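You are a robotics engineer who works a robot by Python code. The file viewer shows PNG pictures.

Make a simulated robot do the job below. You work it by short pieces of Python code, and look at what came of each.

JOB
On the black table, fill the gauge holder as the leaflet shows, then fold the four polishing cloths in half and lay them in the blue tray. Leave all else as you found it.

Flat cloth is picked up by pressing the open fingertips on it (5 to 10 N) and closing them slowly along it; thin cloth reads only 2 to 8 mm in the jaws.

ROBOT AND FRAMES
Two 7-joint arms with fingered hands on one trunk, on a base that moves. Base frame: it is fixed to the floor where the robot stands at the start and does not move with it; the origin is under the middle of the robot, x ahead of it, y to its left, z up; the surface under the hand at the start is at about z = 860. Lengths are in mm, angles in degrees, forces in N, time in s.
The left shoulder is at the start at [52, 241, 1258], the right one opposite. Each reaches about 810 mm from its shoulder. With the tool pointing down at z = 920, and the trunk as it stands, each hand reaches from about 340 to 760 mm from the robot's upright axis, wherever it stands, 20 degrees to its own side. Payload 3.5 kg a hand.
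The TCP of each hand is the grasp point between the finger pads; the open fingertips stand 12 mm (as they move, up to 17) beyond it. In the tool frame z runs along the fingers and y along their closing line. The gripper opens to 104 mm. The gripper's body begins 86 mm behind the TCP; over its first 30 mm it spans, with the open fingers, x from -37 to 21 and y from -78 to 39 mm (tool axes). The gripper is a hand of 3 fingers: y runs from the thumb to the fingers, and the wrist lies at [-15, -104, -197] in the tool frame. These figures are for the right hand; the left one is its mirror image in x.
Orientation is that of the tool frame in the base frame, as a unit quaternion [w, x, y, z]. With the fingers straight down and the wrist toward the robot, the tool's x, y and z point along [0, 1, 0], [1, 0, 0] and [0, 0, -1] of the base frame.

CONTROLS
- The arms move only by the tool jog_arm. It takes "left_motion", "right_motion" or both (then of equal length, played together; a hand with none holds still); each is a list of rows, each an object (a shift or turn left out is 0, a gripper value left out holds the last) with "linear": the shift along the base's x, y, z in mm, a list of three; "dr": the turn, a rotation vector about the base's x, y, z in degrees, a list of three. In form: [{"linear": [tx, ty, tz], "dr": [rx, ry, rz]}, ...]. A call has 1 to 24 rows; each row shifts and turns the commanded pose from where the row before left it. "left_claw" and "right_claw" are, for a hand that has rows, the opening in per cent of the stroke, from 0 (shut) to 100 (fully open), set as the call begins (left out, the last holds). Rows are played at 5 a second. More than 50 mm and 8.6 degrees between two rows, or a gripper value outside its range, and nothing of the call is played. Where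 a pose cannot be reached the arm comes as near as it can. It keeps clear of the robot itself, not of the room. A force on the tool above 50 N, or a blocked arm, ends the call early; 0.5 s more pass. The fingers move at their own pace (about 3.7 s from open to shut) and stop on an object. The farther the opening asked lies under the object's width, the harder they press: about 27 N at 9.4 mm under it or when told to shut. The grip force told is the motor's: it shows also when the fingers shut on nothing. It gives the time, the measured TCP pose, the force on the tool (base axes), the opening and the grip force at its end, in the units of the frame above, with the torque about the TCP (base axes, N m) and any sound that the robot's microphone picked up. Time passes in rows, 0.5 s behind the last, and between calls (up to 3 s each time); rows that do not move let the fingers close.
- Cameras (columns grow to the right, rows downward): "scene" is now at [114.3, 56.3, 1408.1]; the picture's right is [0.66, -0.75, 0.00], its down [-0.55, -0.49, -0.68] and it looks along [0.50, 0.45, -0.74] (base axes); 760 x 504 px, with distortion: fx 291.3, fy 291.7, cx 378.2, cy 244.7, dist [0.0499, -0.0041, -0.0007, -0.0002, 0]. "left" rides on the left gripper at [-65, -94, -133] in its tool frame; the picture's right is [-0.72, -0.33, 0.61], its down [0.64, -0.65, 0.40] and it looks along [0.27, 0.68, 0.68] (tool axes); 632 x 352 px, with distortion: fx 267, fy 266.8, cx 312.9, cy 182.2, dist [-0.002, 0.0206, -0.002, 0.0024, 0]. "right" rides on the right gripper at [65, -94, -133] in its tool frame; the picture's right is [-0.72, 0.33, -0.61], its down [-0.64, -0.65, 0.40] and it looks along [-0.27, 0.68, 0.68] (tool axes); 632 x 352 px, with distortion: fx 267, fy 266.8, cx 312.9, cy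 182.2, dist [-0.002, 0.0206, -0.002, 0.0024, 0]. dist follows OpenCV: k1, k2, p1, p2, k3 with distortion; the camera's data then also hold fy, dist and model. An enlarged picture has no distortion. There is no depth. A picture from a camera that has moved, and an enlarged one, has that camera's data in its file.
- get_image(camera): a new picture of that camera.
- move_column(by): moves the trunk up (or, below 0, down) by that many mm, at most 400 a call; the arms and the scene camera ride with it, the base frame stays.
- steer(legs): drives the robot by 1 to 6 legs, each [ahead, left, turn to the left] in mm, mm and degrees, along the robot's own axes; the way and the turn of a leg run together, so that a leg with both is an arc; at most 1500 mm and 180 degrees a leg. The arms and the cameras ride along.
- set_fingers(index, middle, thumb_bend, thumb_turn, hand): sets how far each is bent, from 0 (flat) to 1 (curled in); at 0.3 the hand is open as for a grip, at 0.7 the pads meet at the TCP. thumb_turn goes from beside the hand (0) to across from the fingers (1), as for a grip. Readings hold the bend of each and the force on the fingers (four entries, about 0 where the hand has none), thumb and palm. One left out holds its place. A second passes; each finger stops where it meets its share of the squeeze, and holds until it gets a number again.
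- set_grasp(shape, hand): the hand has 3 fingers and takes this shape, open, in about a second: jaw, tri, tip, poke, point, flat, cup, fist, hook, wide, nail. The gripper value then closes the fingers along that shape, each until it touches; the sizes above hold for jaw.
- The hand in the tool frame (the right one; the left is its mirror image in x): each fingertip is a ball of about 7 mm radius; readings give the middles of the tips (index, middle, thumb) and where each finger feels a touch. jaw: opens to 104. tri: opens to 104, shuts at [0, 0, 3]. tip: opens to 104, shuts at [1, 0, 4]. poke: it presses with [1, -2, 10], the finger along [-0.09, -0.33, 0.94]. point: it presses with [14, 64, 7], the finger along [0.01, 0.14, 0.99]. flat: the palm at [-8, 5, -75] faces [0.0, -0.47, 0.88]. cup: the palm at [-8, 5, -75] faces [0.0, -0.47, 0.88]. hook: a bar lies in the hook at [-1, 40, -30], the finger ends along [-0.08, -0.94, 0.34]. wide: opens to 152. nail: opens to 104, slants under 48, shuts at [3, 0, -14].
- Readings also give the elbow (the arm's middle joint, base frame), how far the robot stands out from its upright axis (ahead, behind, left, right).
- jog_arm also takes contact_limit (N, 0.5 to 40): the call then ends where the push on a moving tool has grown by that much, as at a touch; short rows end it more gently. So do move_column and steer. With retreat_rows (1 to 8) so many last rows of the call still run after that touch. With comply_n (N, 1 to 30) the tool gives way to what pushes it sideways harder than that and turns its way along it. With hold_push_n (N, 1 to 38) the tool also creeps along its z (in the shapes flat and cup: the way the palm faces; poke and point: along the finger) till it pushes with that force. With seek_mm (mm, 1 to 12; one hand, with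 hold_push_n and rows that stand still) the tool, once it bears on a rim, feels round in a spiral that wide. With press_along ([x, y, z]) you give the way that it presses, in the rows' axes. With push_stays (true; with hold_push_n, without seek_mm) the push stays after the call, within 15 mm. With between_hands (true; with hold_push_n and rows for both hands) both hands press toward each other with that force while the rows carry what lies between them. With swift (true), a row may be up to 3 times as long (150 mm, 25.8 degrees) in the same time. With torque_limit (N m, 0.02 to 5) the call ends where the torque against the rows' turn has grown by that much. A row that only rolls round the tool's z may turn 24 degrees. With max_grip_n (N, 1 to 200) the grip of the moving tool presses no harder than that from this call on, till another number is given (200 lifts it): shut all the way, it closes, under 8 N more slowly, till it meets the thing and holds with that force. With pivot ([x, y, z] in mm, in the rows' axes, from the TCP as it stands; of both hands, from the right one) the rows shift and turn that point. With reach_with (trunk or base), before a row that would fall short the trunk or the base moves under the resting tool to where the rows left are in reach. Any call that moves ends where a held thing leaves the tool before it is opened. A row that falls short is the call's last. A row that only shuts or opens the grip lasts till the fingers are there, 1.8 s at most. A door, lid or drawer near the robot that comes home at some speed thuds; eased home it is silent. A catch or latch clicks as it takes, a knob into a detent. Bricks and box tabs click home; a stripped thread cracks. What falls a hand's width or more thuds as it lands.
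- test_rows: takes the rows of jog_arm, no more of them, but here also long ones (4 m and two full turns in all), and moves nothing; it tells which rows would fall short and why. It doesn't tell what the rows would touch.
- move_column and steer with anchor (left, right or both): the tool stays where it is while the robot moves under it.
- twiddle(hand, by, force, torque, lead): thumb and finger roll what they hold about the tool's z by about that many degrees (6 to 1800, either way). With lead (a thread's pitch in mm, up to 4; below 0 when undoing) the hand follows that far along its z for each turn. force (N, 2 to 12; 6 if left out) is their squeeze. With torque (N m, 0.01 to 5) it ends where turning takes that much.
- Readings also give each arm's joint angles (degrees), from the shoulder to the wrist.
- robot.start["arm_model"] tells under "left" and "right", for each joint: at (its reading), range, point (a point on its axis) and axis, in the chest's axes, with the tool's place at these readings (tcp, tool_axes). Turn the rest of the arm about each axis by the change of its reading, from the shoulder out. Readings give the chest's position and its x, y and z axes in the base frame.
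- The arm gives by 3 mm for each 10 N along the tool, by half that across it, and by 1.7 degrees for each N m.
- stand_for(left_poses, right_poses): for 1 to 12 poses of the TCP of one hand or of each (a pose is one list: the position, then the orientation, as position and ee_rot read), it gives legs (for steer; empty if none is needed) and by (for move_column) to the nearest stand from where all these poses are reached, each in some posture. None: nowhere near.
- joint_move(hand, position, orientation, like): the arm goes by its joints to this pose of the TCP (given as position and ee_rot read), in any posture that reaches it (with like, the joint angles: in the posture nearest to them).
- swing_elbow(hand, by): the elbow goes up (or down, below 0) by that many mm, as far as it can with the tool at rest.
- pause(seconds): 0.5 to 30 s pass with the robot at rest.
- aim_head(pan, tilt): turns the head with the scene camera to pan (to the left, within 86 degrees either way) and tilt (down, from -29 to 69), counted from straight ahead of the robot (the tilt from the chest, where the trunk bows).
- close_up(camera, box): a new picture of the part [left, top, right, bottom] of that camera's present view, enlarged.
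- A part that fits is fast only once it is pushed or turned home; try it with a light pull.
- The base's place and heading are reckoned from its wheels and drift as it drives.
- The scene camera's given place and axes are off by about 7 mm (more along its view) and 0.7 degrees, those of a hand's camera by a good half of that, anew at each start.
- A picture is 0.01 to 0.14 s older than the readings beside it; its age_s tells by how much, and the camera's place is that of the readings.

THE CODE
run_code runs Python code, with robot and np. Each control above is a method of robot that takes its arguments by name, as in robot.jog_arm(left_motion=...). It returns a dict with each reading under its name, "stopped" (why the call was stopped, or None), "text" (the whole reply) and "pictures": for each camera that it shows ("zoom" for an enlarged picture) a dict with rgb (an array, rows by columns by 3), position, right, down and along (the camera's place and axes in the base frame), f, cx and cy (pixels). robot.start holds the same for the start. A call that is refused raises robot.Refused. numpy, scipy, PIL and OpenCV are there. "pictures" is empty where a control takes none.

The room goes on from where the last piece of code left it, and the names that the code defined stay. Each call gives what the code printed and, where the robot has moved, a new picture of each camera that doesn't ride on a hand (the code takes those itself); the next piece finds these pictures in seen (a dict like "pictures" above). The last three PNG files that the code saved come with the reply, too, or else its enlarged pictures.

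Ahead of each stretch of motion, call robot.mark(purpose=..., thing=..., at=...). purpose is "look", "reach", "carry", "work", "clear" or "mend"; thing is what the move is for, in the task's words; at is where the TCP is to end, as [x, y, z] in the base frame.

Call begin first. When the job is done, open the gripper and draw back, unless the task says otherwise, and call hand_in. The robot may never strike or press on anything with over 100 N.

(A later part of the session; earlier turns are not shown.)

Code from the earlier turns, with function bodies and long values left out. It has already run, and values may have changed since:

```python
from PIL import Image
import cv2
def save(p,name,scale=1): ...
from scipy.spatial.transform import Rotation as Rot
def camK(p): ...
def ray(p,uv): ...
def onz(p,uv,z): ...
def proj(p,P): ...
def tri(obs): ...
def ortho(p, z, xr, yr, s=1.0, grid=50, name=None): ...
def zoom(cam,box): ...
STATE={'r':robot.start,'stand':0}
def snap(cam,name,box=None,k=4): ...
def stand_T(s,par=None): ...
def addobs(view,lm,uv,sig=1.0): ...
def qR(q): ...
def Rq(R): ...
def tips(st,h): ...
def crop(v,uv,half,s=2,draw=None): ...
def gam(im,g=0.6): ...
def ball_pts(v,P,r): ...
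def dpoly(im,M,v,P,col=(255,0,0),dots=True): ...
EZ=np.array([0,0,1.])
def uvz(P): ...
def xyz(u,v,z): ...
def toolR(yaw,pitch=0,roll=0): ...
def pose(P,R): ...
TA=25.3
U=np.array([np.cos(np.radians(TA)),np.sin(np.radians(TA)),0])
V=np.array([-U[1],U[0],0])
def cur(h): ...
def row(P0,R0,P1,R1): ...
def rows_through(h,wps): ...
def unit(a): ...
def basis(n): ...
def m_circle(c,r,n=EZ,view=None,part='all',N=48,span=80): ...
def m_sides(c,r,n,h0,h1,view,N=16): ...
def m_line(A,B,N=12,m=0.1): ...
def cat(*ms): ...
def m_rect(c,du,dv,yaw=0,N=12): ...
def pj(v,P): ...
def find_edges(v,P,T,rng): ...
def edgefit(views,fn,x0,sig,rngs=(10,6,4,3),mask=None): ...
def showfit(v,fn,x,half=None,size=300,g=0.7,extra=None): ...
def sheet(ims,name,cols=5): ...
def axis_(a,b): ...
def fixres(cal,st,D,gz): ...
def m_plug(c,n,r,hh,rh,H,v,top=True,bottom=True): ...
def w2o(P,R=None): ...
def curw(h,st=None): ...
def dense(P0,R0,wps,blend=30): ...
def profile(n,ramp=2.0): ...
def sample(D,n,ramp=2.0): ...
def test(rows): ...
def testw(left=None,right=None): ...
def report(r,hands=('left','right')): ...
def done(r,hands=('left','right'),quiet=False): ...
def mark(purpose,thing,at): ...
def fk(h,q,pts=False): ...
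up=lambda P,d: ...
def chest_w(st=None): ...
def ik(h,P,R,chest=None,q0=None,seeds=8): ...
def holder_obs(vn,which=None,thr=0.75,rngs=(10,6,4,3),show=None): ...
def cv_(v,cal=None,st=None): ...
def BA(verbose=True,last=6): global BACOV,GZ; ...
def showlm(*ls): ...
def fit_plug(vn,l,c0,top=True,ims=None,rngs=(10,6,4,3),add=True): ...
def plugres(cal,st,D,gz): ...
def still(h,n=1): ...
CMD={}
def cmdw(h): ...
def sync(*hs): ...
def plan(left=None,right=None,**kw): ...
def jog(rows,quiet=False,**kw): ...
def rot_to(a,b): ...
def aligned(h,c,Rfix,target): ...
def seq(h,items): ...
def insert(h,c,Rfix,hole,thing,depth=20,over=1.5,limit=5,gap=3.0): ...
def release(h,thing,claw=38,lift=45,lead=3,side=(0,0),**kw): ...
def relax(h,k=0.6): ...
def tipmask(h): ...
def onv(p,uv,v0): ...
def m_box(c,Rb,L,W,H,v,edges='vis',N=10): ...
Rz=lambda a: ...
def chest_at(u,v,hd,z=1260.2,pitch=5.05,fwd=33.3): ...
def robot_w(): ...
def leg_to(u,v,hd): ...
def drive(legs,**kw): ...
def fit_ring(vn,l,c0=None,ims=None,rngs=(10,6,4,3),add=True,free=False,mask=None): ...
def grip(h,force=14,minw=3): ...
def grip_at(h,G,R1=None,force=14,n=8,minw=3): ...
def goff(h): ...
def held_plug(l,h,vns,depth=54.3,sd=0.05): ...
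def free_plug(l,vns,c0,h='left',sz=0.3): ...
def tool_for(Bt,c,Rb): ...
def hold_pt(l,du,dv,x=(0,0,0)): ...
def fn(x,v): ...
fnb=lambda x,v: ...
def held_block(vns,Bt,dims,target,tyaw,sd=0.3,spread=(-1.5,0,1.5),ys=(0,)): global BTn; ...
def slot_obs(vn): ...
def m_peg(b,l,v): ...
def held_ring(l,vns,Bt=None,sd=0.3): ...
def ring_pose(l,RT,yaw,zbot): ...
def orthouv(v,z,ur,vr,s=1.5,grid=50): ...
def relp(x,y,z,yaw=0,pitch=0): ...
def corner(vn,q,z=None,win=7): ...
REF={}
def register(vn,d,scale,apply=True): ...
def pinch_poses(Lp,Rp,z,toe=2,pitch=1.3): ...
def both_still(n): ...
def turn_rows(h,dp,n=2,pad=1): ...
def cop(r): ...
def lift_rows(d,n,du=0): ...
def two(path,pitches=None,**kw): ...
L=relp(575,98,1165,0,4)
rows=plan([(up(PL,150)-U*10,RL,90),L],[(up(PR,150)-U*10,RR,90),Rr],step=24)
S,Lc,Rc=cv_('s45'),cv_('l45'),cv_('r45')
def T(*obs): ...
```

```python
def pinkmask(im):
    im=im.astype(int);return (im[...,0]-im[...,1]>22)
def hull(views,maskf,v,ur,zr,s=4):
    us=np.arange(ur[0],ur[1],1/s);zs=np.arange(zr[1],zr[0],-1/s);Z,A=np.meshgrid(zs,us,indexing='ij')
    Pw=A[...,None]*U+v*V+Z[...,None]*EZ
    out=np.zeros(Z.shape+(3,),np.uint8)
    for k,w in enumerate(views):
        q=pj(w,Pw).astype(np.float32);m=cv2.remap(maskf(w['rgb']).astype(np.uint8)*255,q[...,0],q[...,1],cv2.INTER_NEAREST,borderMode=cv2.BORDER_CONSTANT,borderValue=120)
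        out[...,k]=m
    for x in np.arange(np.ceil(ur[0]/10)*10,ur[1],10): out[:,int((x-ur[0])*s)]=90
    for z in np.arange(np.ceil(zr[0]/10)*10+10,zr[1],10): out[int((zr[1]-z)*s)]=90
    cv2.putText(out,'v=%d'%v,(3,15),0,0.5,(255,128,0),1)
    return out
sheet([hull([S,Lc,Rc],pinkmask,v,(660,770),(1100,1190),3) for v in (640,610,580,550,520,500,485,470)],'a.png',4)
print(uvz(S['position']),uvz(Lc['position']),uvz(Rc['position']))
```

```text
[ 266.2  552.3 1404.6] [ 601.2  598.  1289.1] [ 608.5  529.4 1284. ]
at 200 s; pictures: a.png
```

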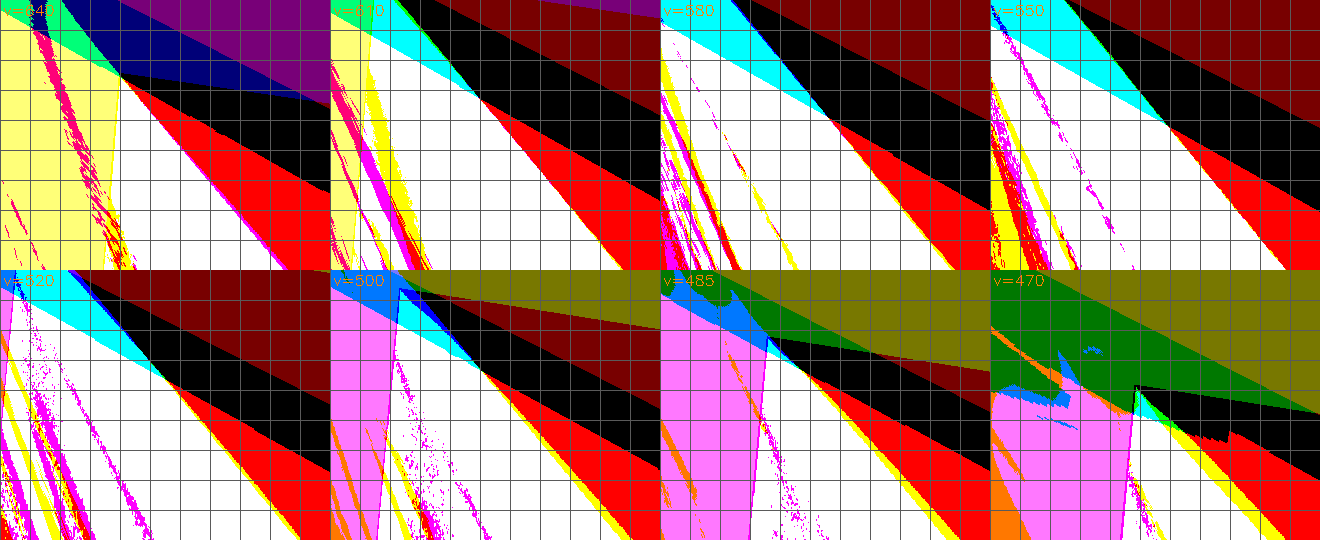

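```python
import time
def sim2d(paths,c,mu,Lp,ds=6.25,T=None,dt=1.5e-4,rec=(),release=0.6,clamp=0.0,L=250):
    """paths: list of arrays (t,x,z) for the pinch; c,mu,Lp arrays of the same length; nodes 0=bottom edge"""
    B=len(paths);N=int(round(L/ds))+1;g=9810.
    c=np.broadcast_to(np.array(c,float),(B,));mu=np.broadcast_to(np.array(mu,float),(B,));Lp=np.broadcast_to(np.array(Lp,float),(B,))
    ip=np.round(Lp/ds).astype(int);T=max(p[-1,0] for p in paths)
    ts=np.arange(0,T+release,dt);PX=np.array([np.interp(ts,p[:,0],p[:,1])+1j*np.interp(ts,p[:,0],p[:,2]) for p in paths])
    X=np.zeros((B,N),complex);k=np.arange(N)
    for b in range(B):
        d=(k-ip[b])*ds;ang=-np.pi/2*np.tanh(d/14.);seg=np.exp(1j*(ang[:-1]+ang[1:])/2)*ds
        x=np.r_[0,np.cumsum(seg)];X[b]=x-x[ip[b]]+PX[b,0]
    Vv=np.zeros_like(X);ks=0.2/dt**2;kb=(g*c**3/ds**3)[:,None];ar=np.arange(B);out=[]
    for i,t in enumerate(ts):
        e=X[:,1:]-X[:,:-1];l=np.abs(e);tn=e/l
        f=ks*(l-ds)*tn+0.05/dt*((Vv[:,1:]-Vv[:,:-1])*tn.conj()).real*tn
        th=np.angle(tn[:,1:]*tn[:,:-1].conj());M=kb*th
        Mm=np.zeros((B,N));Mm[:,1:-1]=M
        f=f-(Mm[:,1:]-Mm[:,:-1])*1j*tn*ds/l
        A=np.zeros_like(X);A[:,:-1]+=f;A[:,1:]-=f
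        Vv=(Vv+dt*(A-1j*g))*(1-dt*14)
        pen=np.maximum(0,-(X.imag+dt*Vv.imag))/dt
        vx=Vv.real;vx=np.sign(vx)*np.maximum(0,np.abs(vx)-mu[:,None]*pen)
        Vv=vx+1j*(Vv.imag+pen)
        if t<=T: Vv[ar,ip]=(PX[:,i]-X[ar,ip])/dt
        X=X+dt*Vv
        if len(out)<len(rec) and t>=rec[len(out)]: out.append(X.copy())
    out.append(X.copy());return out
def draw2d(Xs,xr=(-170,60),zr=(-5,130),s=1.6,txt=''):
    im=np.full((int((zr[1]-zr[0])*s),int((xr[1]-xr[0])*s),3),255,np.uint8)
    for x in range(-250,251,25): cv2.line(im,(int((x-xr[0])*s),0),(int((x-xr[0])*s),999),(225,225,225) if x else (150,150,150),1)
    for j,X in enumerate(Xs):
        col=(0,0,0) if j==len(Xs)-1 else [(255,120,120),(120,200,120),(120,120,255),(220,180,60),(200,100,220)][j%5]
        cv2.polylines(im,[np.c_[(X.real-xr[0])*s*8,(zr[1]-X.imag)*s*8].astype(np.int32)],False,col,1,cv2.LINE_AA,3)
    cv2.putText(im,txt,(3,12),0,0.4,(0,0,200),1,cv2.LINE_AA);return im
t0=time.time()
def mk(Lp,xo,ho,xe):
    return np.array([[0,15,Lp+10],[0.5,15,Lp+10],[1.7,-125,Lp-125],[2.0,-125,Lp-125],[2.8,xo,ho],[3.0,xo,ho],[3.5,xe,5],[3.7,xe,5]])
cs=[(c,xo,ho,xe) for c in(12,18,25) for (xo,ho,xe) in((-50,5,-50),(-35,45,-50),(-20,45,-50),(-5,45,-50))]
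o=sim2d([mk(200,*k[1:]) for k in cs],[k[0] for k in cs],0.7,200,rec=(0.5,2.0,3.0,3.69))
print(time.time()-t0)
sheet([draw2d([x[b] for x in o],txt=str(cs[b]),s=1.4) for b in range(len(cs))],'a.png',4)
```

```text
5.4786458015441895
at 200 s; pictures: a.png
```

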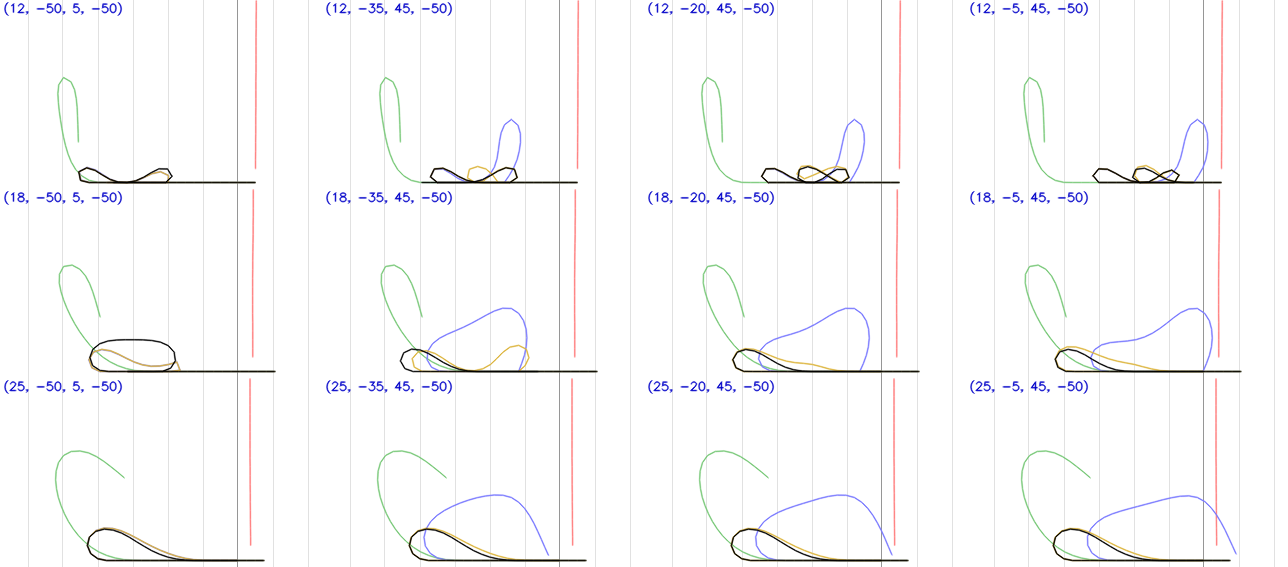

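```python
p,h=robot_w();print(uvz(p),h-TA)
mid=(uvz(curw('left')[0])+uvz(curw('right')[0]))/2;print(mid)
leg=leg_to(188,243+uvz(p)[1]-mid[1],0);print(leg)
mark('carry','pink polishing cloth',xyz(763,243+98,1165))
r=drive([leg])
```

```text
[128.4 559.2   0. ] 0.4563362621467171
[ 703.   564.  1163.1]
[58.3, -321.3, -0.5]
t 202.5 stopped: None
  left P [ 548.1  619.8 1164.8] uvz [ 760.4  326.1 1164.8] yaw/pitch/roll [25.2  3.8 -0. ] F [0.4, -0.6, 0.3] w 0.0 grip 19.0 ff [0.1, 0.0, 0.1, 0.1, 0.0, 0.1]
     q [88.2, 23.8, -62.0, 94.8, 47.6, -96.2, 57.5] elbow [232.0, 739.0, 1237.0]
  right P [ 631.   443.  1160.7] uvz [ 759.8  130.9 1160.7] yaw/pitch/roll [25.4  3.8 -0.2] F [-0.1, 0.7, 0.4] w 1.1 grip 19.8 ff [0.0, 0.0, 0.0, 0.0, 0.0, 0.1]
     q [101.7, 27.3, -81.6, 94.7, 59.3, -84.8, 66.5] elbow [517.9, 109.0, 1295.0]
robot uv [182.2 225.6   0. ] heading 0.2 chest [98.0, 302.8, 1259.7]
at 203 s; pictures: scene
```

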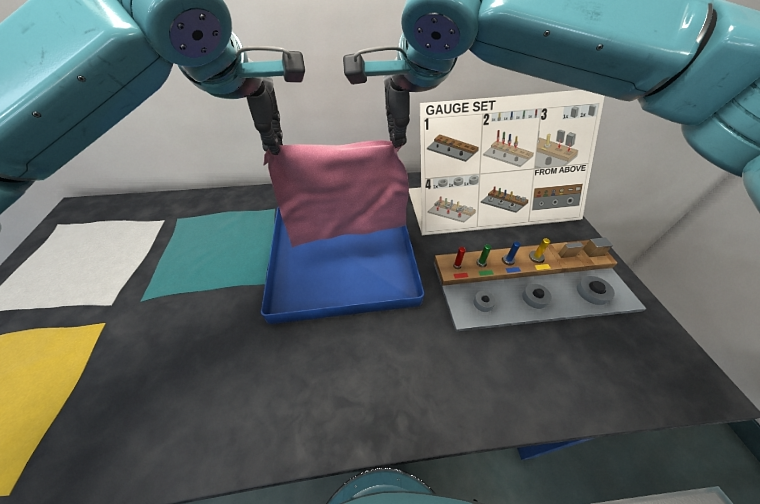

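```python
v=snap('scene','s46',[0,130,560,340],3);S=cv_('s46');save(S,'a.png',1)
print({k:pj(S,np.array(P)).round(0).tolist() for k,P in REF.items()})
Image.fromarray(orthouv('s46',895,(580,980),(50,470),2)).save('b.png')
```

```text
{'wBL': [167.0, 281.0], 'wBR': [458.0, 269.0], 'tBL': [494.0, 264.0], 'tFL': [388.0, 506.0], 'pBL': [378.0, 548.0], 'wFR': [309.0, 515.0], 'yBR': [295.0, 565.0], 'yBL': [-115.0, 614.0], 'wFL': [-59.0, 540.0], 'pFR': [635.0, 974.0], 'pFL': [129.0, 1007.0], 'tBR': [775.0, 233.0], 'tFR': [748.0, 457.0], 'foot': [1171.0, 172.0], 'tabBL': [186.0, 206.0]}
at 203 s; pictures: a.png, b.png
```

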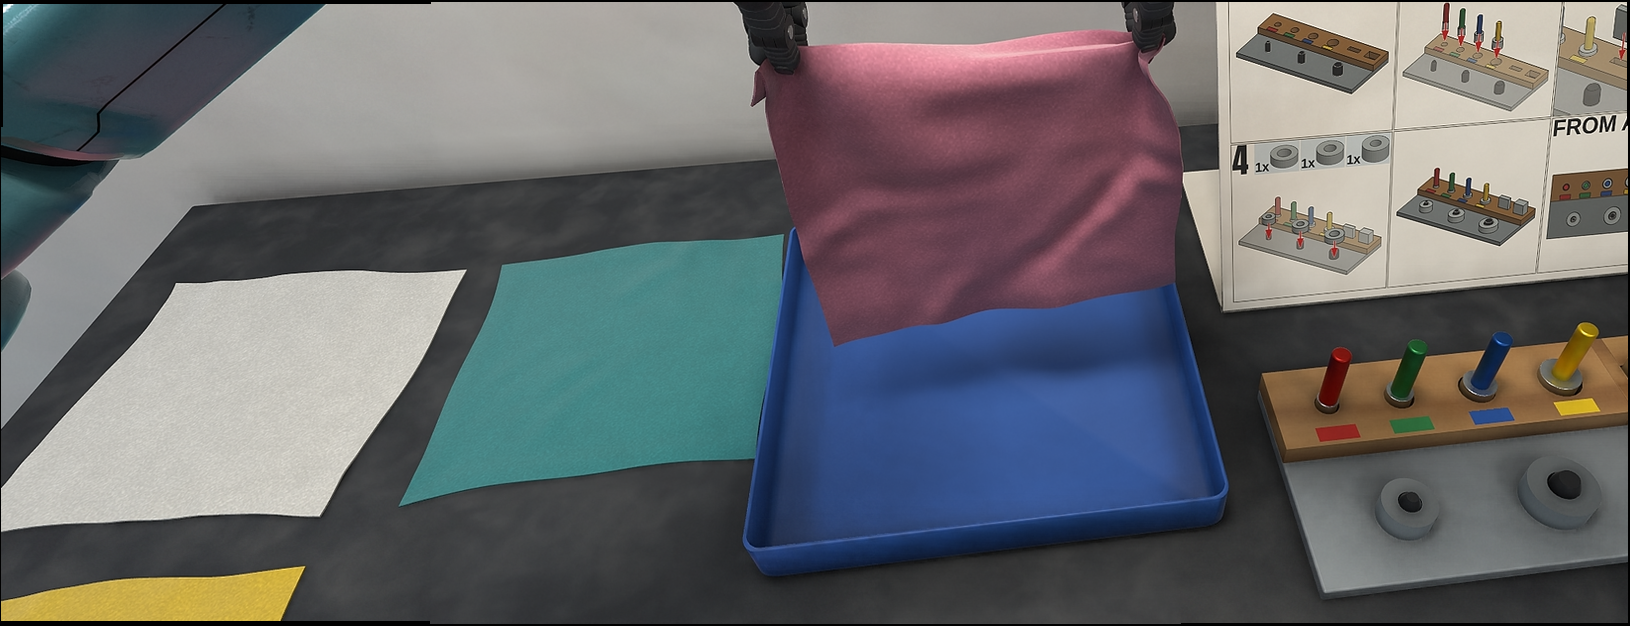

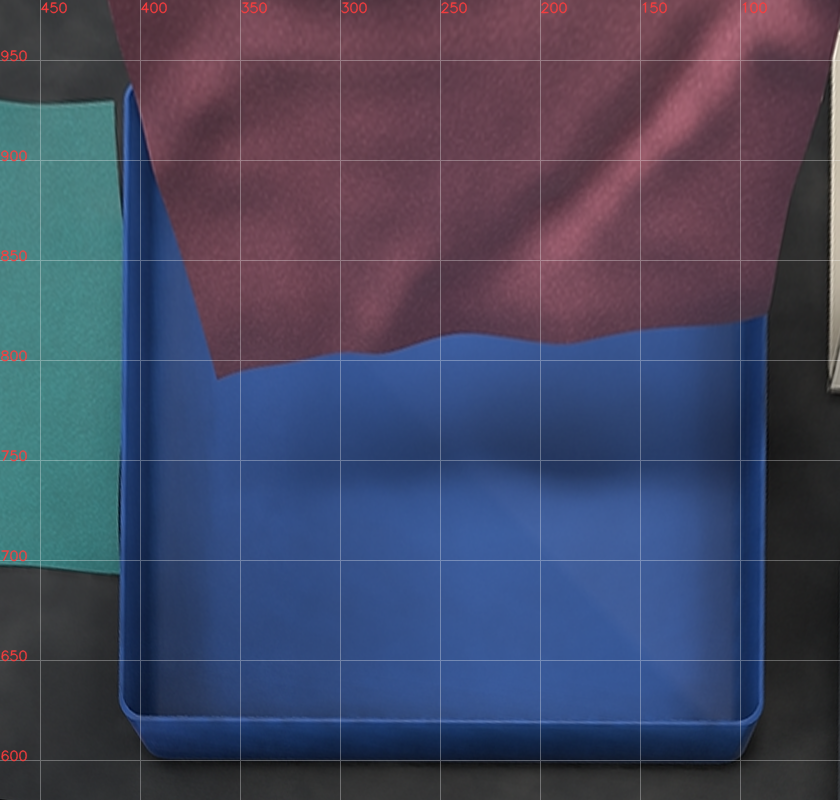

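```python
register('s46',{'wBL':(176,283),'wBR':(466,270),'tBL':(502,265),'tFL':(399,506),'wFR':(321,516),'yBR':(305,566),'tBR':(783,234),'tabBL':(193,207)},1)
print(uvz(curw('left')[0]),uvz(curw('right')[0]),uvz(robot_w()[0]),robot_w()[1]-TA)
S=cv_('s46')
for q in [(748,545),(1226,492)]: print(uvz(onz(S,np.array(q,float),895)))
def mk1(Lp,r,x1,h1): return np.array([[0,0,Lp+14],[0.3,0,Lp+14],[0.9,-50*r,Lp+14-50],[2.0,x1,h1],[2.5,x1,h1]])
cs=[(c,mu,r) for c in(15,20) for mu in(0.3,0.8) for r in (0.3,0.7,1.1)]
o=sim2d([mk1(210,k[2],-125,95) for k in cs],[k[0] for k in cs],[k[1] for k in cs],210,rec=(0.3,0.9,1.4,2.45),release=0)
sheet([draw2d([x[b] for x in o],txt=str(cs[b]),s=1.4,zr=(-5,180)) for b in range(len(cs))],'a.png',3)
print([round(o[-1][b,0].real) for b in range(len(cs))])
```

```text
stand 5 [2.15, -5.48, 0.36] -> [1.08, 1.69, 0.4] {'wBL': [-0.9, -1.8], 'wBR': [0.1, -0.2], 'tBL': [-0.3, 0.0], 'tFL': [0.2, 0.5], 'wFR': [-0.1, 0.4], 'yBR': [0.5, 0.3], 'tBR': [0.3, -4.6], 'tabBL': [-0.0, 1.9]}
[ 762.4  333.5 1164.8] [ 761.9  138.3 1160.7] [184.3 232.5   0. ] 0.19992763783859147
[627.  413.6 895. ]
[623.7  98.7 895. ]
[0, -1, -2, -4, -4, -4, 7, 7, 9, 12, 13, 12]
at 203 s; pictures: a.png
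```

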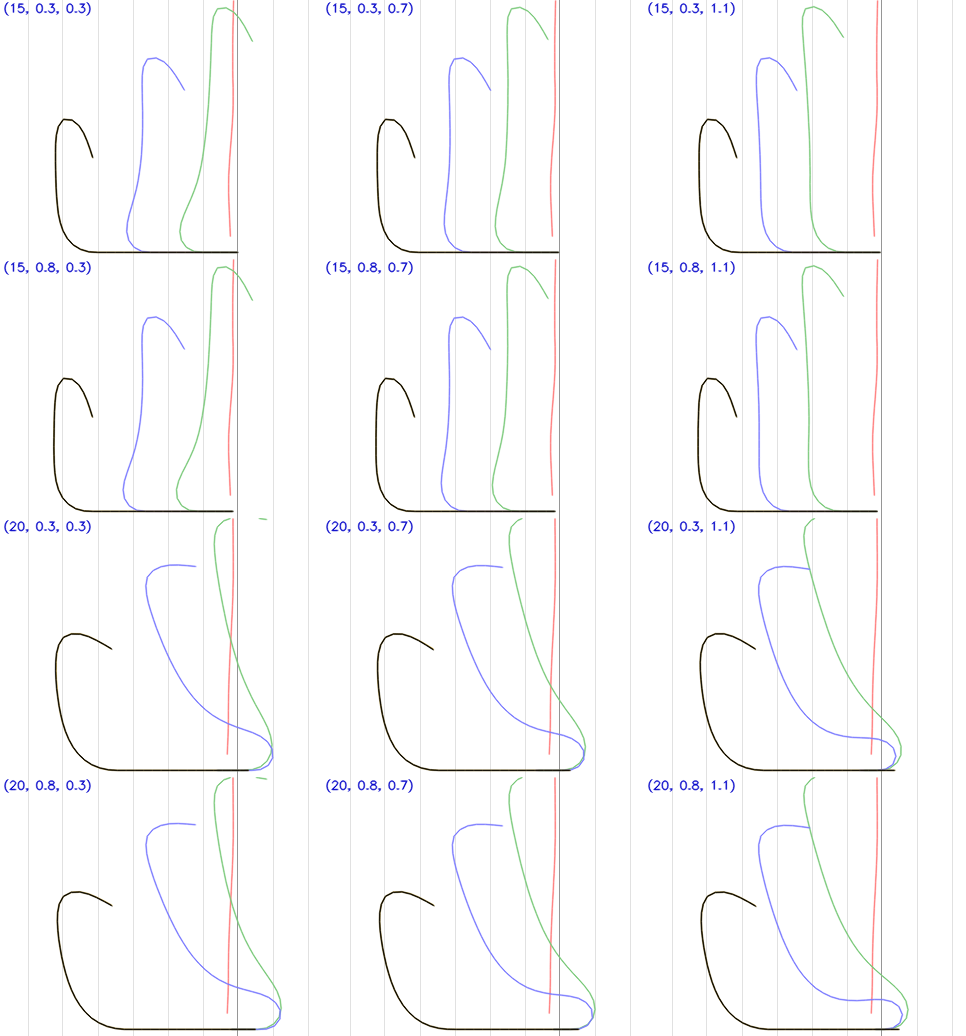

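```python
def both(path,vL,vR,dzR=0,duR=0,**kw):
    "path items: (u,z,pitch[,blend[,duR,dzR]]) for the left TCP; the right one is offset"
    Lw,Rw=[],[]
    for w in path:
        b=(w[3],) if len(w)>3 and w[3] is not None else ()
        du,dz=(w[4],w[5]) if len(w)>4 else (duR,dzR)
        Lw.append((xyz(w[0],vL,w[1]),toolR(TA,w[2]))+b);Rw.append((xyz(w[0]+du,vR,w[1]+dz),toolR(TA,w[2]))+b)
    return plan(Lw,Rw,**kw)
def trace(rows):
    Rs,ts=stand_T(STATE['stand']);pl,pr=CMD['left'][0].copy(),CMD['right'][0].copy();o=[]
    for a,b in zip(rows['left_motion'],rows['right_motion']):
        pl=pl+a['linear'];pr=pr+b['linear'];A,B=uvz(Rs@pl+ts),uvz(Rs@pr+ts);o.append((round(A[0]),round(A[2]),round(B[0]-A[0]),round(B[2]-A[2]),round(np.linalg.norm(A-B))))
    print(o)
rows=both([(795,1098,4,25),(765,1074,4,15),(730,1056,4,15),(645,970,4)],336.5,141.5,dzR=-23,step=14)
print(len(rows['left_motion']),test(rows));trace(rows)
```

```text
23 every row is in reach
[(764, 1161, -1, -5, 195), (769, 1151, -1, -6, 195), (775, 1140, -2, -7, 195), (780, 1128, -3, -8, 196), (786, 1117, -3, -9, 196), (789, 1106, -2, -11, 196), (788, 1096, 2, -13, 196), (781, 1087, 6, -15, 196), (771, 1079, 9, -16, 196), (761, 1072, 8, -18, 196), (750, 1066, 8, -19, 196), (738, 1060, 7, -19, 196), (728, 1053, 6, -19, 196), (719, 1044, 5, -18, 196), (710, 1035, 4, -19, 196), (701, 1026, 4, -19, 196), (692, 1017, 3, -20, 196), (683, 1008, 2, -21, 196), (674, 999, 2, -21, 196), (665, 990, 1, -22, 196), (656, 981, 1, -22, 196), (648, 973, 0, -23, 196), (645, 970, 0, -23, 196)]
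at 203 s; pictures: scene
```

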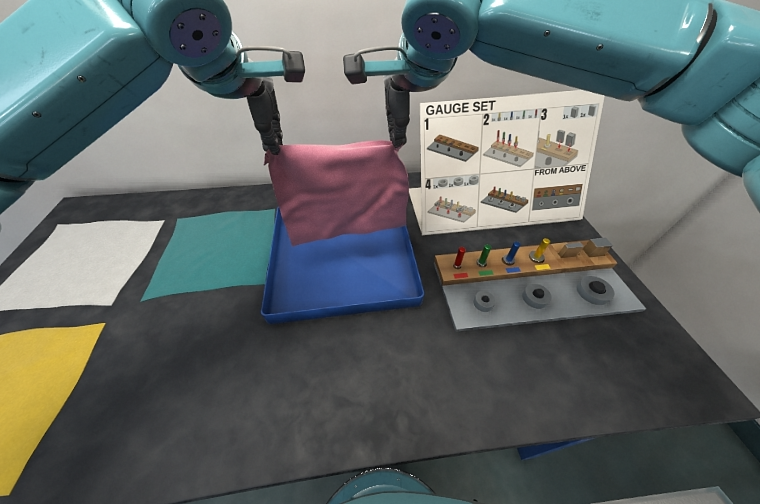

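```python
def both(path,off,fr=(0,0.3),step=14,ramp=2.0,n=None,tail=0):
    "path: (u,v,z,pitch[,blend]) of the left TCP; off: (du,dv,dz) of the right from the left, reached over the share fr of the way"
    PL,RL=cmdw('left');PR,RR=cmdw('right');o0=PR-PL;o1=xyz(*off)
    d=dense(PL,RL,[(xyz(*w[:3]),toolR(TA,w[3]))+tuple(w[4:]) for w in path])
    if n is None:
        n=1
        while np.diff(profile(n,ramp)).max()*d[0][-1]>step: n+=1
    P,R=sample(d,n,ramp);s=profile(n,ramp);f=np.clip((s-fr[0])/(fr[1]-fr[0]),0,1);f=f*f*(3-2*f)
    dR=Rot.from_matrix(RR@RL.T).as_rotvec()
    Lq=[(P[i],R[i]) for i in range(1,n+1)];Rq=[(P[i]+o0+(o1-o0)*f[i],Rot.from_rotvec(dR*(1-f[i])).as_matrix()@R[i]) for i in range(1,n+1)]
    return {**seq('left',Lq+Lq[-1:]*tail),**seq('right',Rq+Rq[-1:]*tail)}
rows=both([(795,336.5,1098,4,25),(765,336.5,1074,4,15),(730,336.5,1056,4,15),(645,336.5,970,4)],(0,-195,-23),fr=(0,0.28),step=14)
print(len(rows['left_motion']),test(rows));trace(rows)
mark('work','pink polishing cloth',xyz(645,336.5,970))
r=jog(rows)
def look3(n,box=[250,170,460,345]):
    robot.get_image(camera='scene')
    snap('right','r%d'%n,None,2);snap('left','l%d'%n,None,2);snap('scene','s%d'%n,box,4)
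    save(cv_('s%d'%n),'a.png',1.3);save(cv_('r%d'%n),'b.png',1);save(cv_('l%d'%n),'c.png',1)
    return cv_('s%d'%n),cv_('l%d'%n),cv_('r%d'%n)
S,Lc,Rc=look3(47)
```

```text
22 every row is in reach
[(764, 1161, 0, -4, 195), (769, 1150, 0, -6, 195), (775, 1138, 0, -10, 195), (781, 1126, 0, -15, 196), (787, 1114, 0, -20, 196), (790, 1103, 0, -23, 196), (786, 1093, 0, -23, 196), (778, 1084, 0, -23, 196), (767, 1076, 0, -23, 196), (756, 1069, 0, -23, 196), (744, 1063, 0, -23, 196), (732, 1056, 0, -23, 196), (722, 1048, 0, -23, 196), (713, 1039, 0, -23, 196), (703, 1029, 0, -23, 196), (694, 1020, 0, -23, 196), (685, 1010, 0, -23, 196), (675, 1000, 0, -23, 196), (666, 991, 0, -23, 196), (656, 981, 0, -23, 196), (648, 973, 0, -23, 196), (645, 970, 0, -23, 196)]
t 208.2 stopped: None
  left P [438.9 579.6 970. ] uvz [644.5 336.4 970. ] yaw/pitch/roll [25.2  3.8 -0. ] F [0.5, -0.9, 0.8] w 0.0 grip 20.2 ff [0.0, 0.0, 0.1, 0.0, 0.1, 0.1]
     q [63.0, 34.6, -75.4, 123.0, 24.9, -92.9, 78.1] elbow [158.0, 760.0, 1123.0]
  right P [522.8 403.1 947.3] uvz [644.9 141.  947.3] yaw/pitch/roll [25.4  3.8 -0.2] F [-0.2, -0.3, -0.1] w 1.1 grip 19.8 ff [0.0, 0.0, 0.1, 0.1, 0.1, 0.0]
     q [78.8, 33.3, -97.0, 120.3, 29.0, -84.4, 93.5] elbow [509.0, 73.0, 1179.0]
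  extra {"left joints allow a turn about the tool's z of": [240.0, -90.0], "right joints allow a turn about the tool's z of": [90.0, -60.0]}
at 209 s; pictures: scene, a.png, b.png, c.png
```

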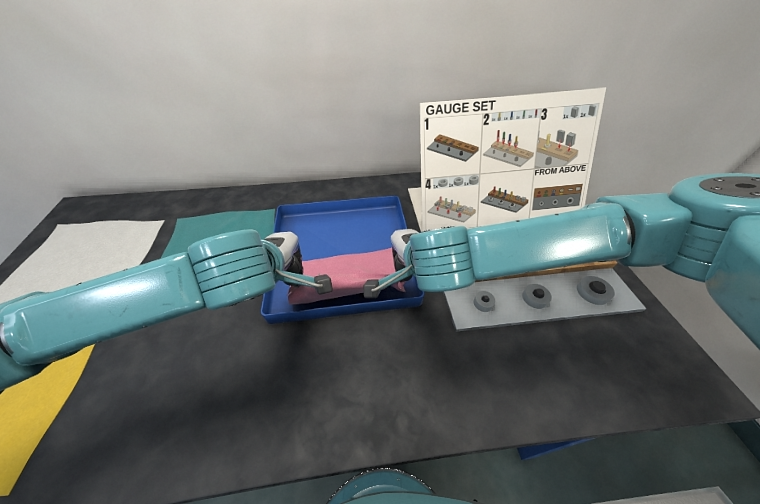

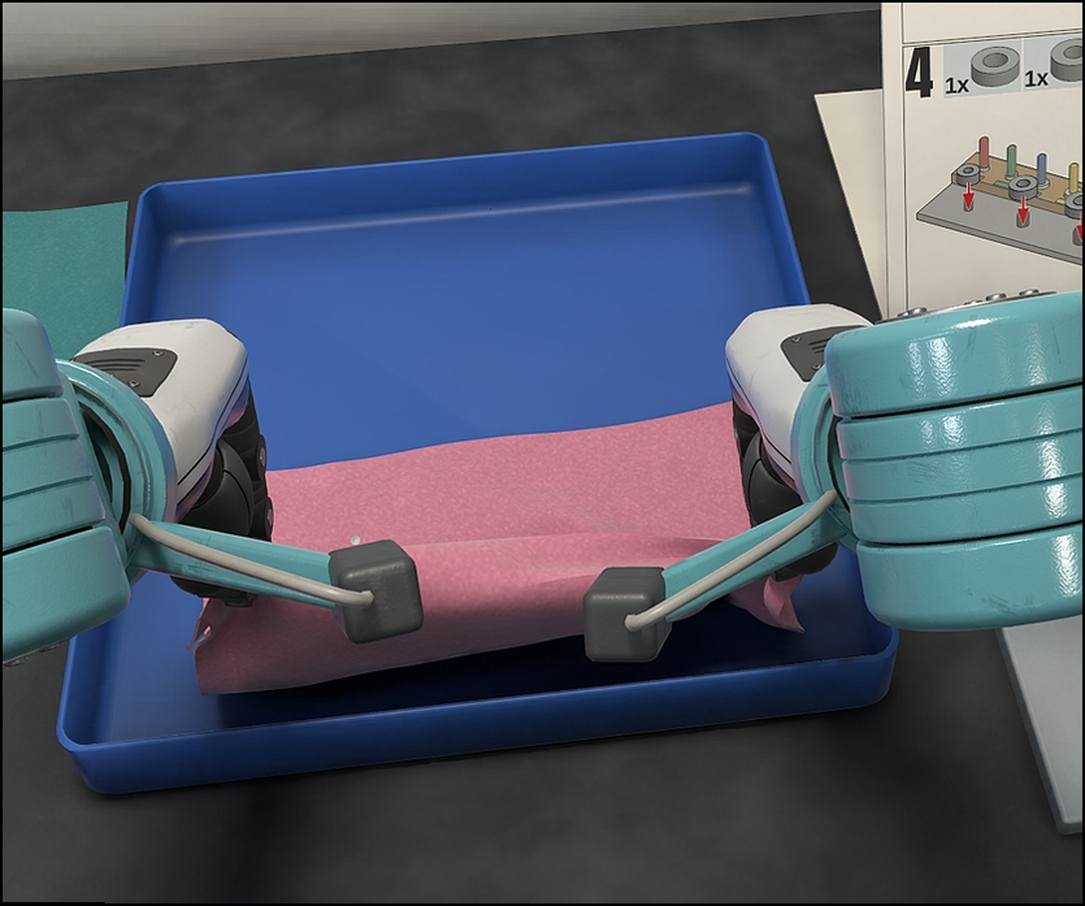

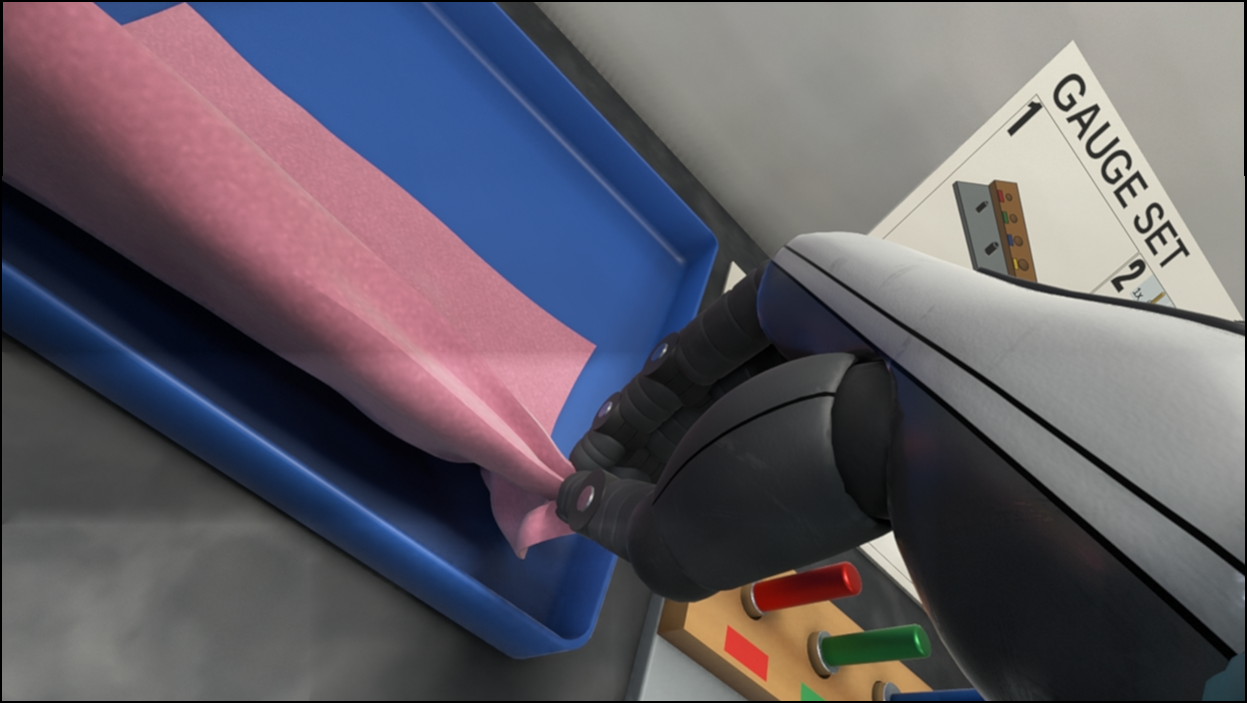

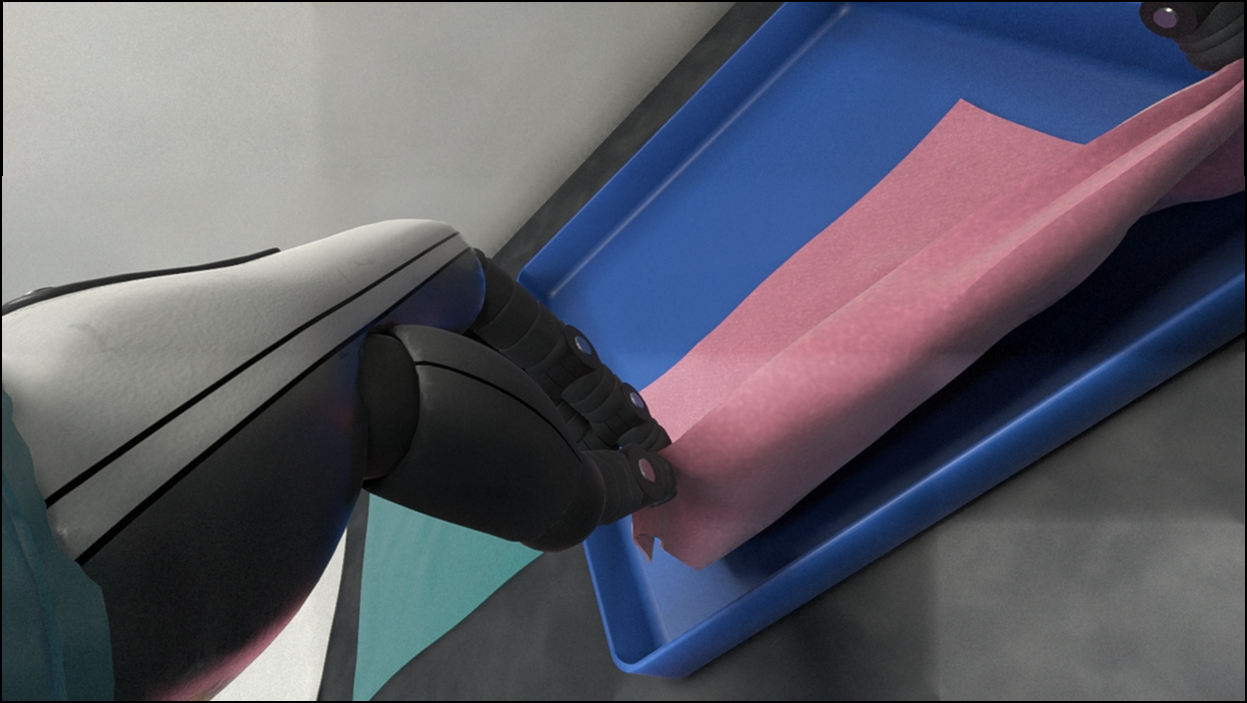

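```python
print('BR',T((Rc,[596,346]),(Lc,[961,99])))
print('BL',uvz(onz(Rc,np.array([186,3.]),866)))
print('kinkR',T((Rc,[523,558]),(S,np.array([803,631])/1.3)))
print('TL',T((Lc,[651,560]),(S,np.array([188,648])/1.3)))
print('edgeL',T((Lc,[697,569]),(S,np.array([202,694])/1.3)))
sheet([orthouv(x,866,(600,850),(90,430),1.6) for x in (S,Lc,Rc)],'a.png',3)
sheet([hull([S,Lc,Rc],pinkmask,v,(610,720),(855,985),3) for v in (330,300,270,240,210,190,170,155)],'b.png',4)
```

```text
BR (array([783.4, 133.1, 865.9]), [0.2, 0.2])
BL [773.1 382.3 866. ]
kinkR (array([634.2, 133. , 899.4]), [0.6, 0.6])
TL (array([628.9, 357.4, 944.3]), [0.1, 0.1])
edgeL (array([640.3, 364.9, 896. ]), [0.9, 0.9])
at 209 s; pictures: a.png, b.png
```

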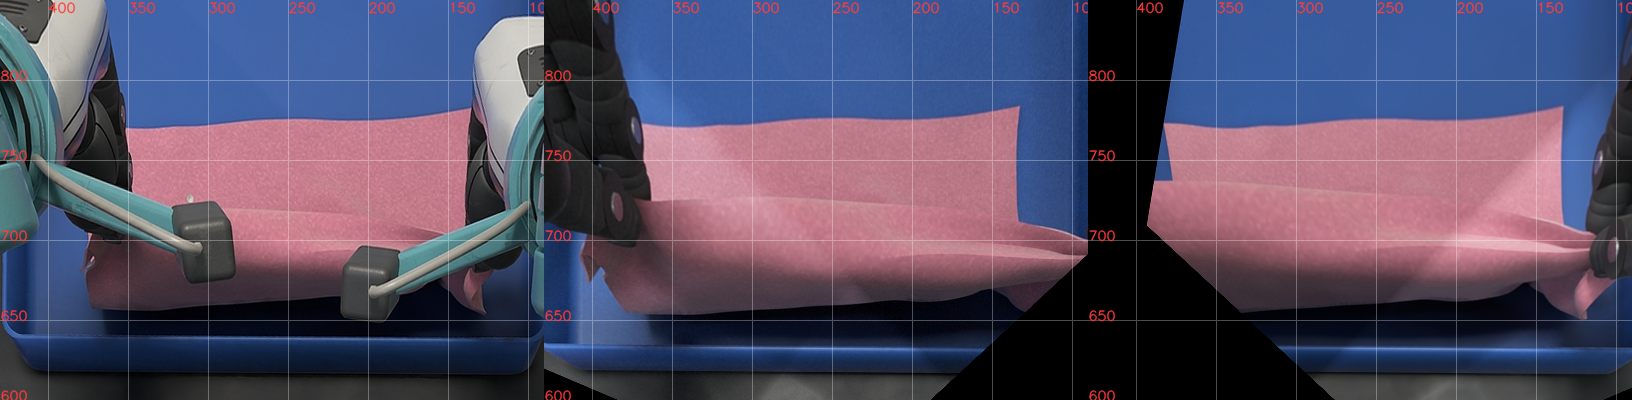

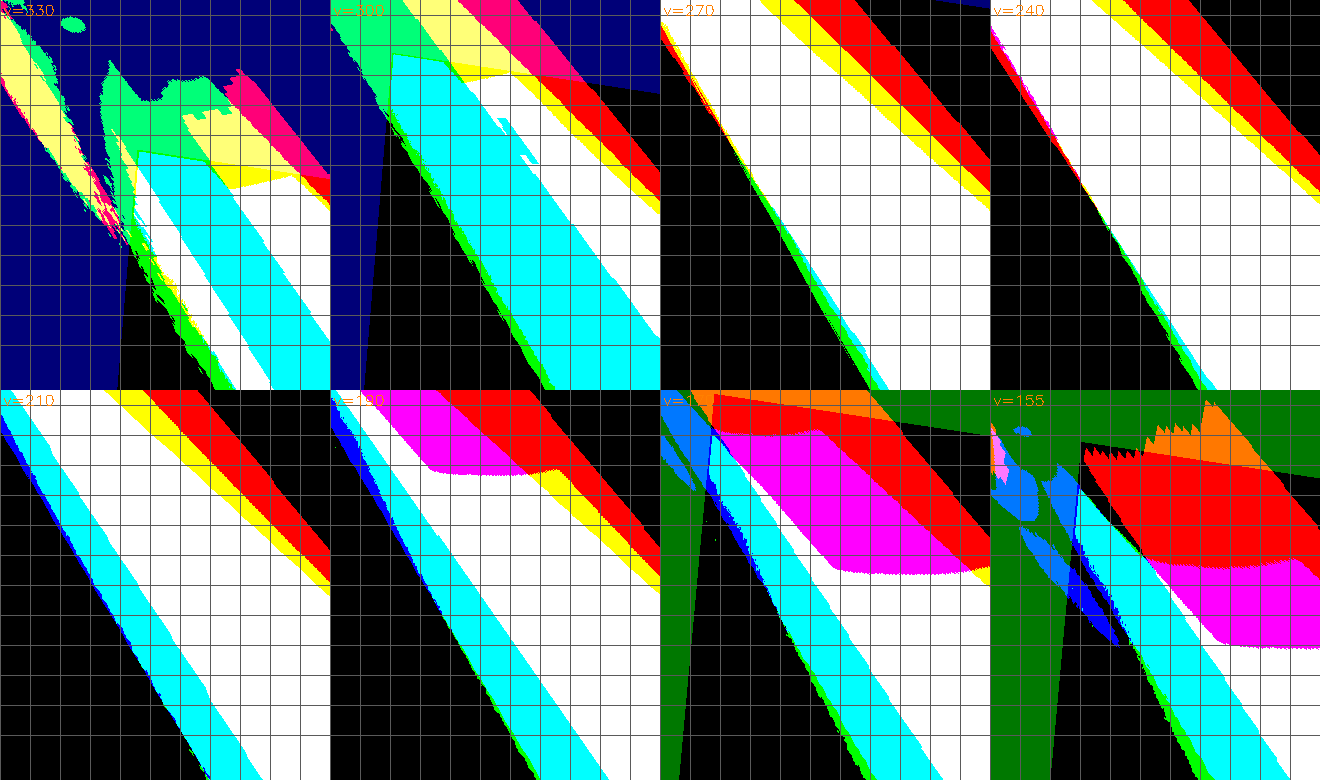

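```python
def mk2(Lp,a,b,he=11):
    f=250-Lp
    return np.array([[0,22,Lp+14],[0.7,22,Lp+14],[1.2,-25,Lp-20],[2.3,-130,Lp-118],[2.6,-130,Lp-118],[3.6,-a*f,b*f+4],[3.7,-a*f,b*f+4],[4.4,-f,he],[4.6,-f,he]])
cs=[(c,Lp,a,b) for (a,b) in((0.5,0.9),(0.25,0.9),(0.0,0.9),(0.25,1.1)) for Lp in(200,219) for c in(14,17,21)]
o=sim2d([mk2(*k[1:]) for k in cs],[k[0] for k in cs],0.7,[k[1] for k in cs],rec=(2.6,3.7,4.1,4.59))
sheet([draw2d([x[b]-o[0][b,0].real*0 for x in o],txt=str(cs[b])+' %d %d'%(o[-1][b,0].real,o[-1][b,-1].real),s=1.3,xr=(-150,40),zr=(-5,115)) for b in range(len(cs))],'a.png',6)
```

```text
at 209 s; pictures: a.png
```

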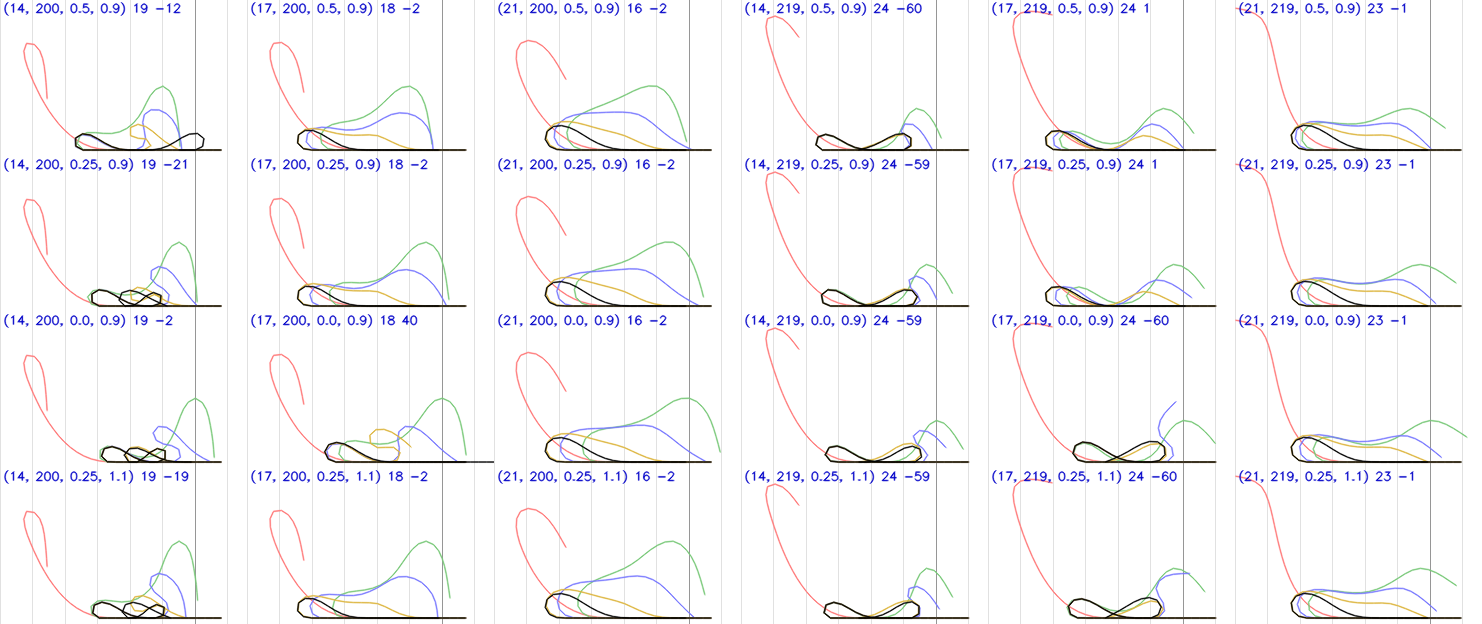

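```python
def mk3(Lp,a,b,he=11,e=1.0):
    f=250-Lp;h=Lp-118
    return np.array([[0,2,Lp+14],[0.7,2,Lp+14],[1.2,-45,Lp-22],[2.3,-130,h],[2.6,-130,h],[3.1,-70,h*0.92],[3.6,-a,b],[3.7,-a,b],[4.4,-f*e,he],[4.6,-f*e,he]])
cs=[(c,Lp,a,b) for (ar,br,al,bl) in((40,50,32,50),(28,50,24,50),(18,50,16,50),(28,62,24,38)) for Lp,a,b in((200,ar,br),(219,al,bl)) for c in(14,17,21)]
o=sim2d([mk3(*k[1:]) for k in cs],[k[0] for k in cs],0.7,[k[1] for k in cs],rec=(2.6,3.7,4.1,4.59))
sheet([draw2d([x[b]-o[0][b,0].real*0 for x in o],txt=str(cs[b])+' %d %d'%(o[-1][b,0].real,o[-1][b,-1].real),s=1.3,xr=(-150,40),zr=(-5,115)) for b in range(len(cs))],'a.png',6)
```

```text
at 209 s; pictures: a.png
```

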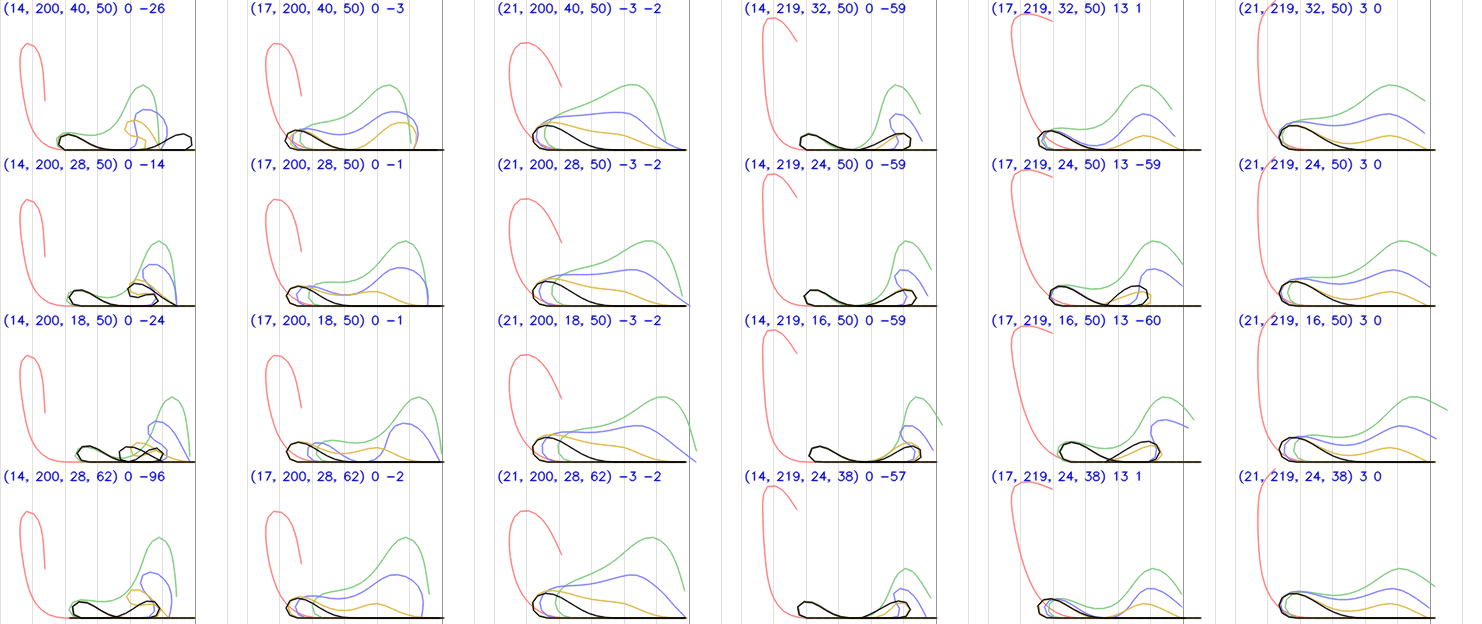

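```python
def W(u,v,z,p,*b): return (xyz(u,v,z),toolR(TA,p))+tuple(b)
rows=plan([W(705,336.5,960,9,30),W(742,336.5,910,12)],[W(710,141.5,948,9,30),W(751,141.5,918,12)],step=14)
print(len(rows['left_motion']),test(rows));trace(rows)
mark('work','pink polishing cloth',xyz(742,336.5,910))
r=jog(rows)
S,Lc,Rc=look3(48)
```

```text
11 every row is in reach
[(650, 969, 0, -22, 196), (660, 967, -1, -20, 196), (673, 965, -1, -18, 196), (686, 962, -1, -15, 196), (697, 958, -1, -11, 195), (708, 951, 0, -7, 195), (717, 943, 2, -3, 195), (725, 933, 4, 1, 195), (733, 923, 6, 4, 195), (739, 914, 8, 7, 195), (742, 910, 9, 8, 195)]
t 211.2 stopped: None
  left P [527.  621.  910.2] uvz [741.8 336.2 910.2] yaw/pitch/roll [25.5 12.1 -0.2] F [0.2, 0.2, 1.3] w 0.0 grip 19.7 ff [0.0, 0.0, 0.1, 0.0, 0.1, 0.0]
     q [60.1, 29.6, -78.7, 99.6, 12.1, -71.8, 76.4] elbow [170.0, 739.0, 1104.0]
  right P [618.8 448.8 918.9] uvz [751.2 141.4 918.9] yaw/pitch/roll [25.2 11.9  0.3] F [-1.5, 0.8, 0.5] w 1.1 grip 20.3 ff [0.0, 0.1, 0.1, 0.1, 0.0, 0.0]
     q [76.1, 28.0, -97.3, 97.5, 19.9, -68.4, 89.5] elbow [505.0, 99.0, 1164.0]
  extra {"left joints allow a turn about the tool's z of": [60.0, -130.0], "right joints allow a turn about the tool's z of": [120.0, -60.0]}
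at 211 s; pictures: scene, a.png, b.png, c.png
```

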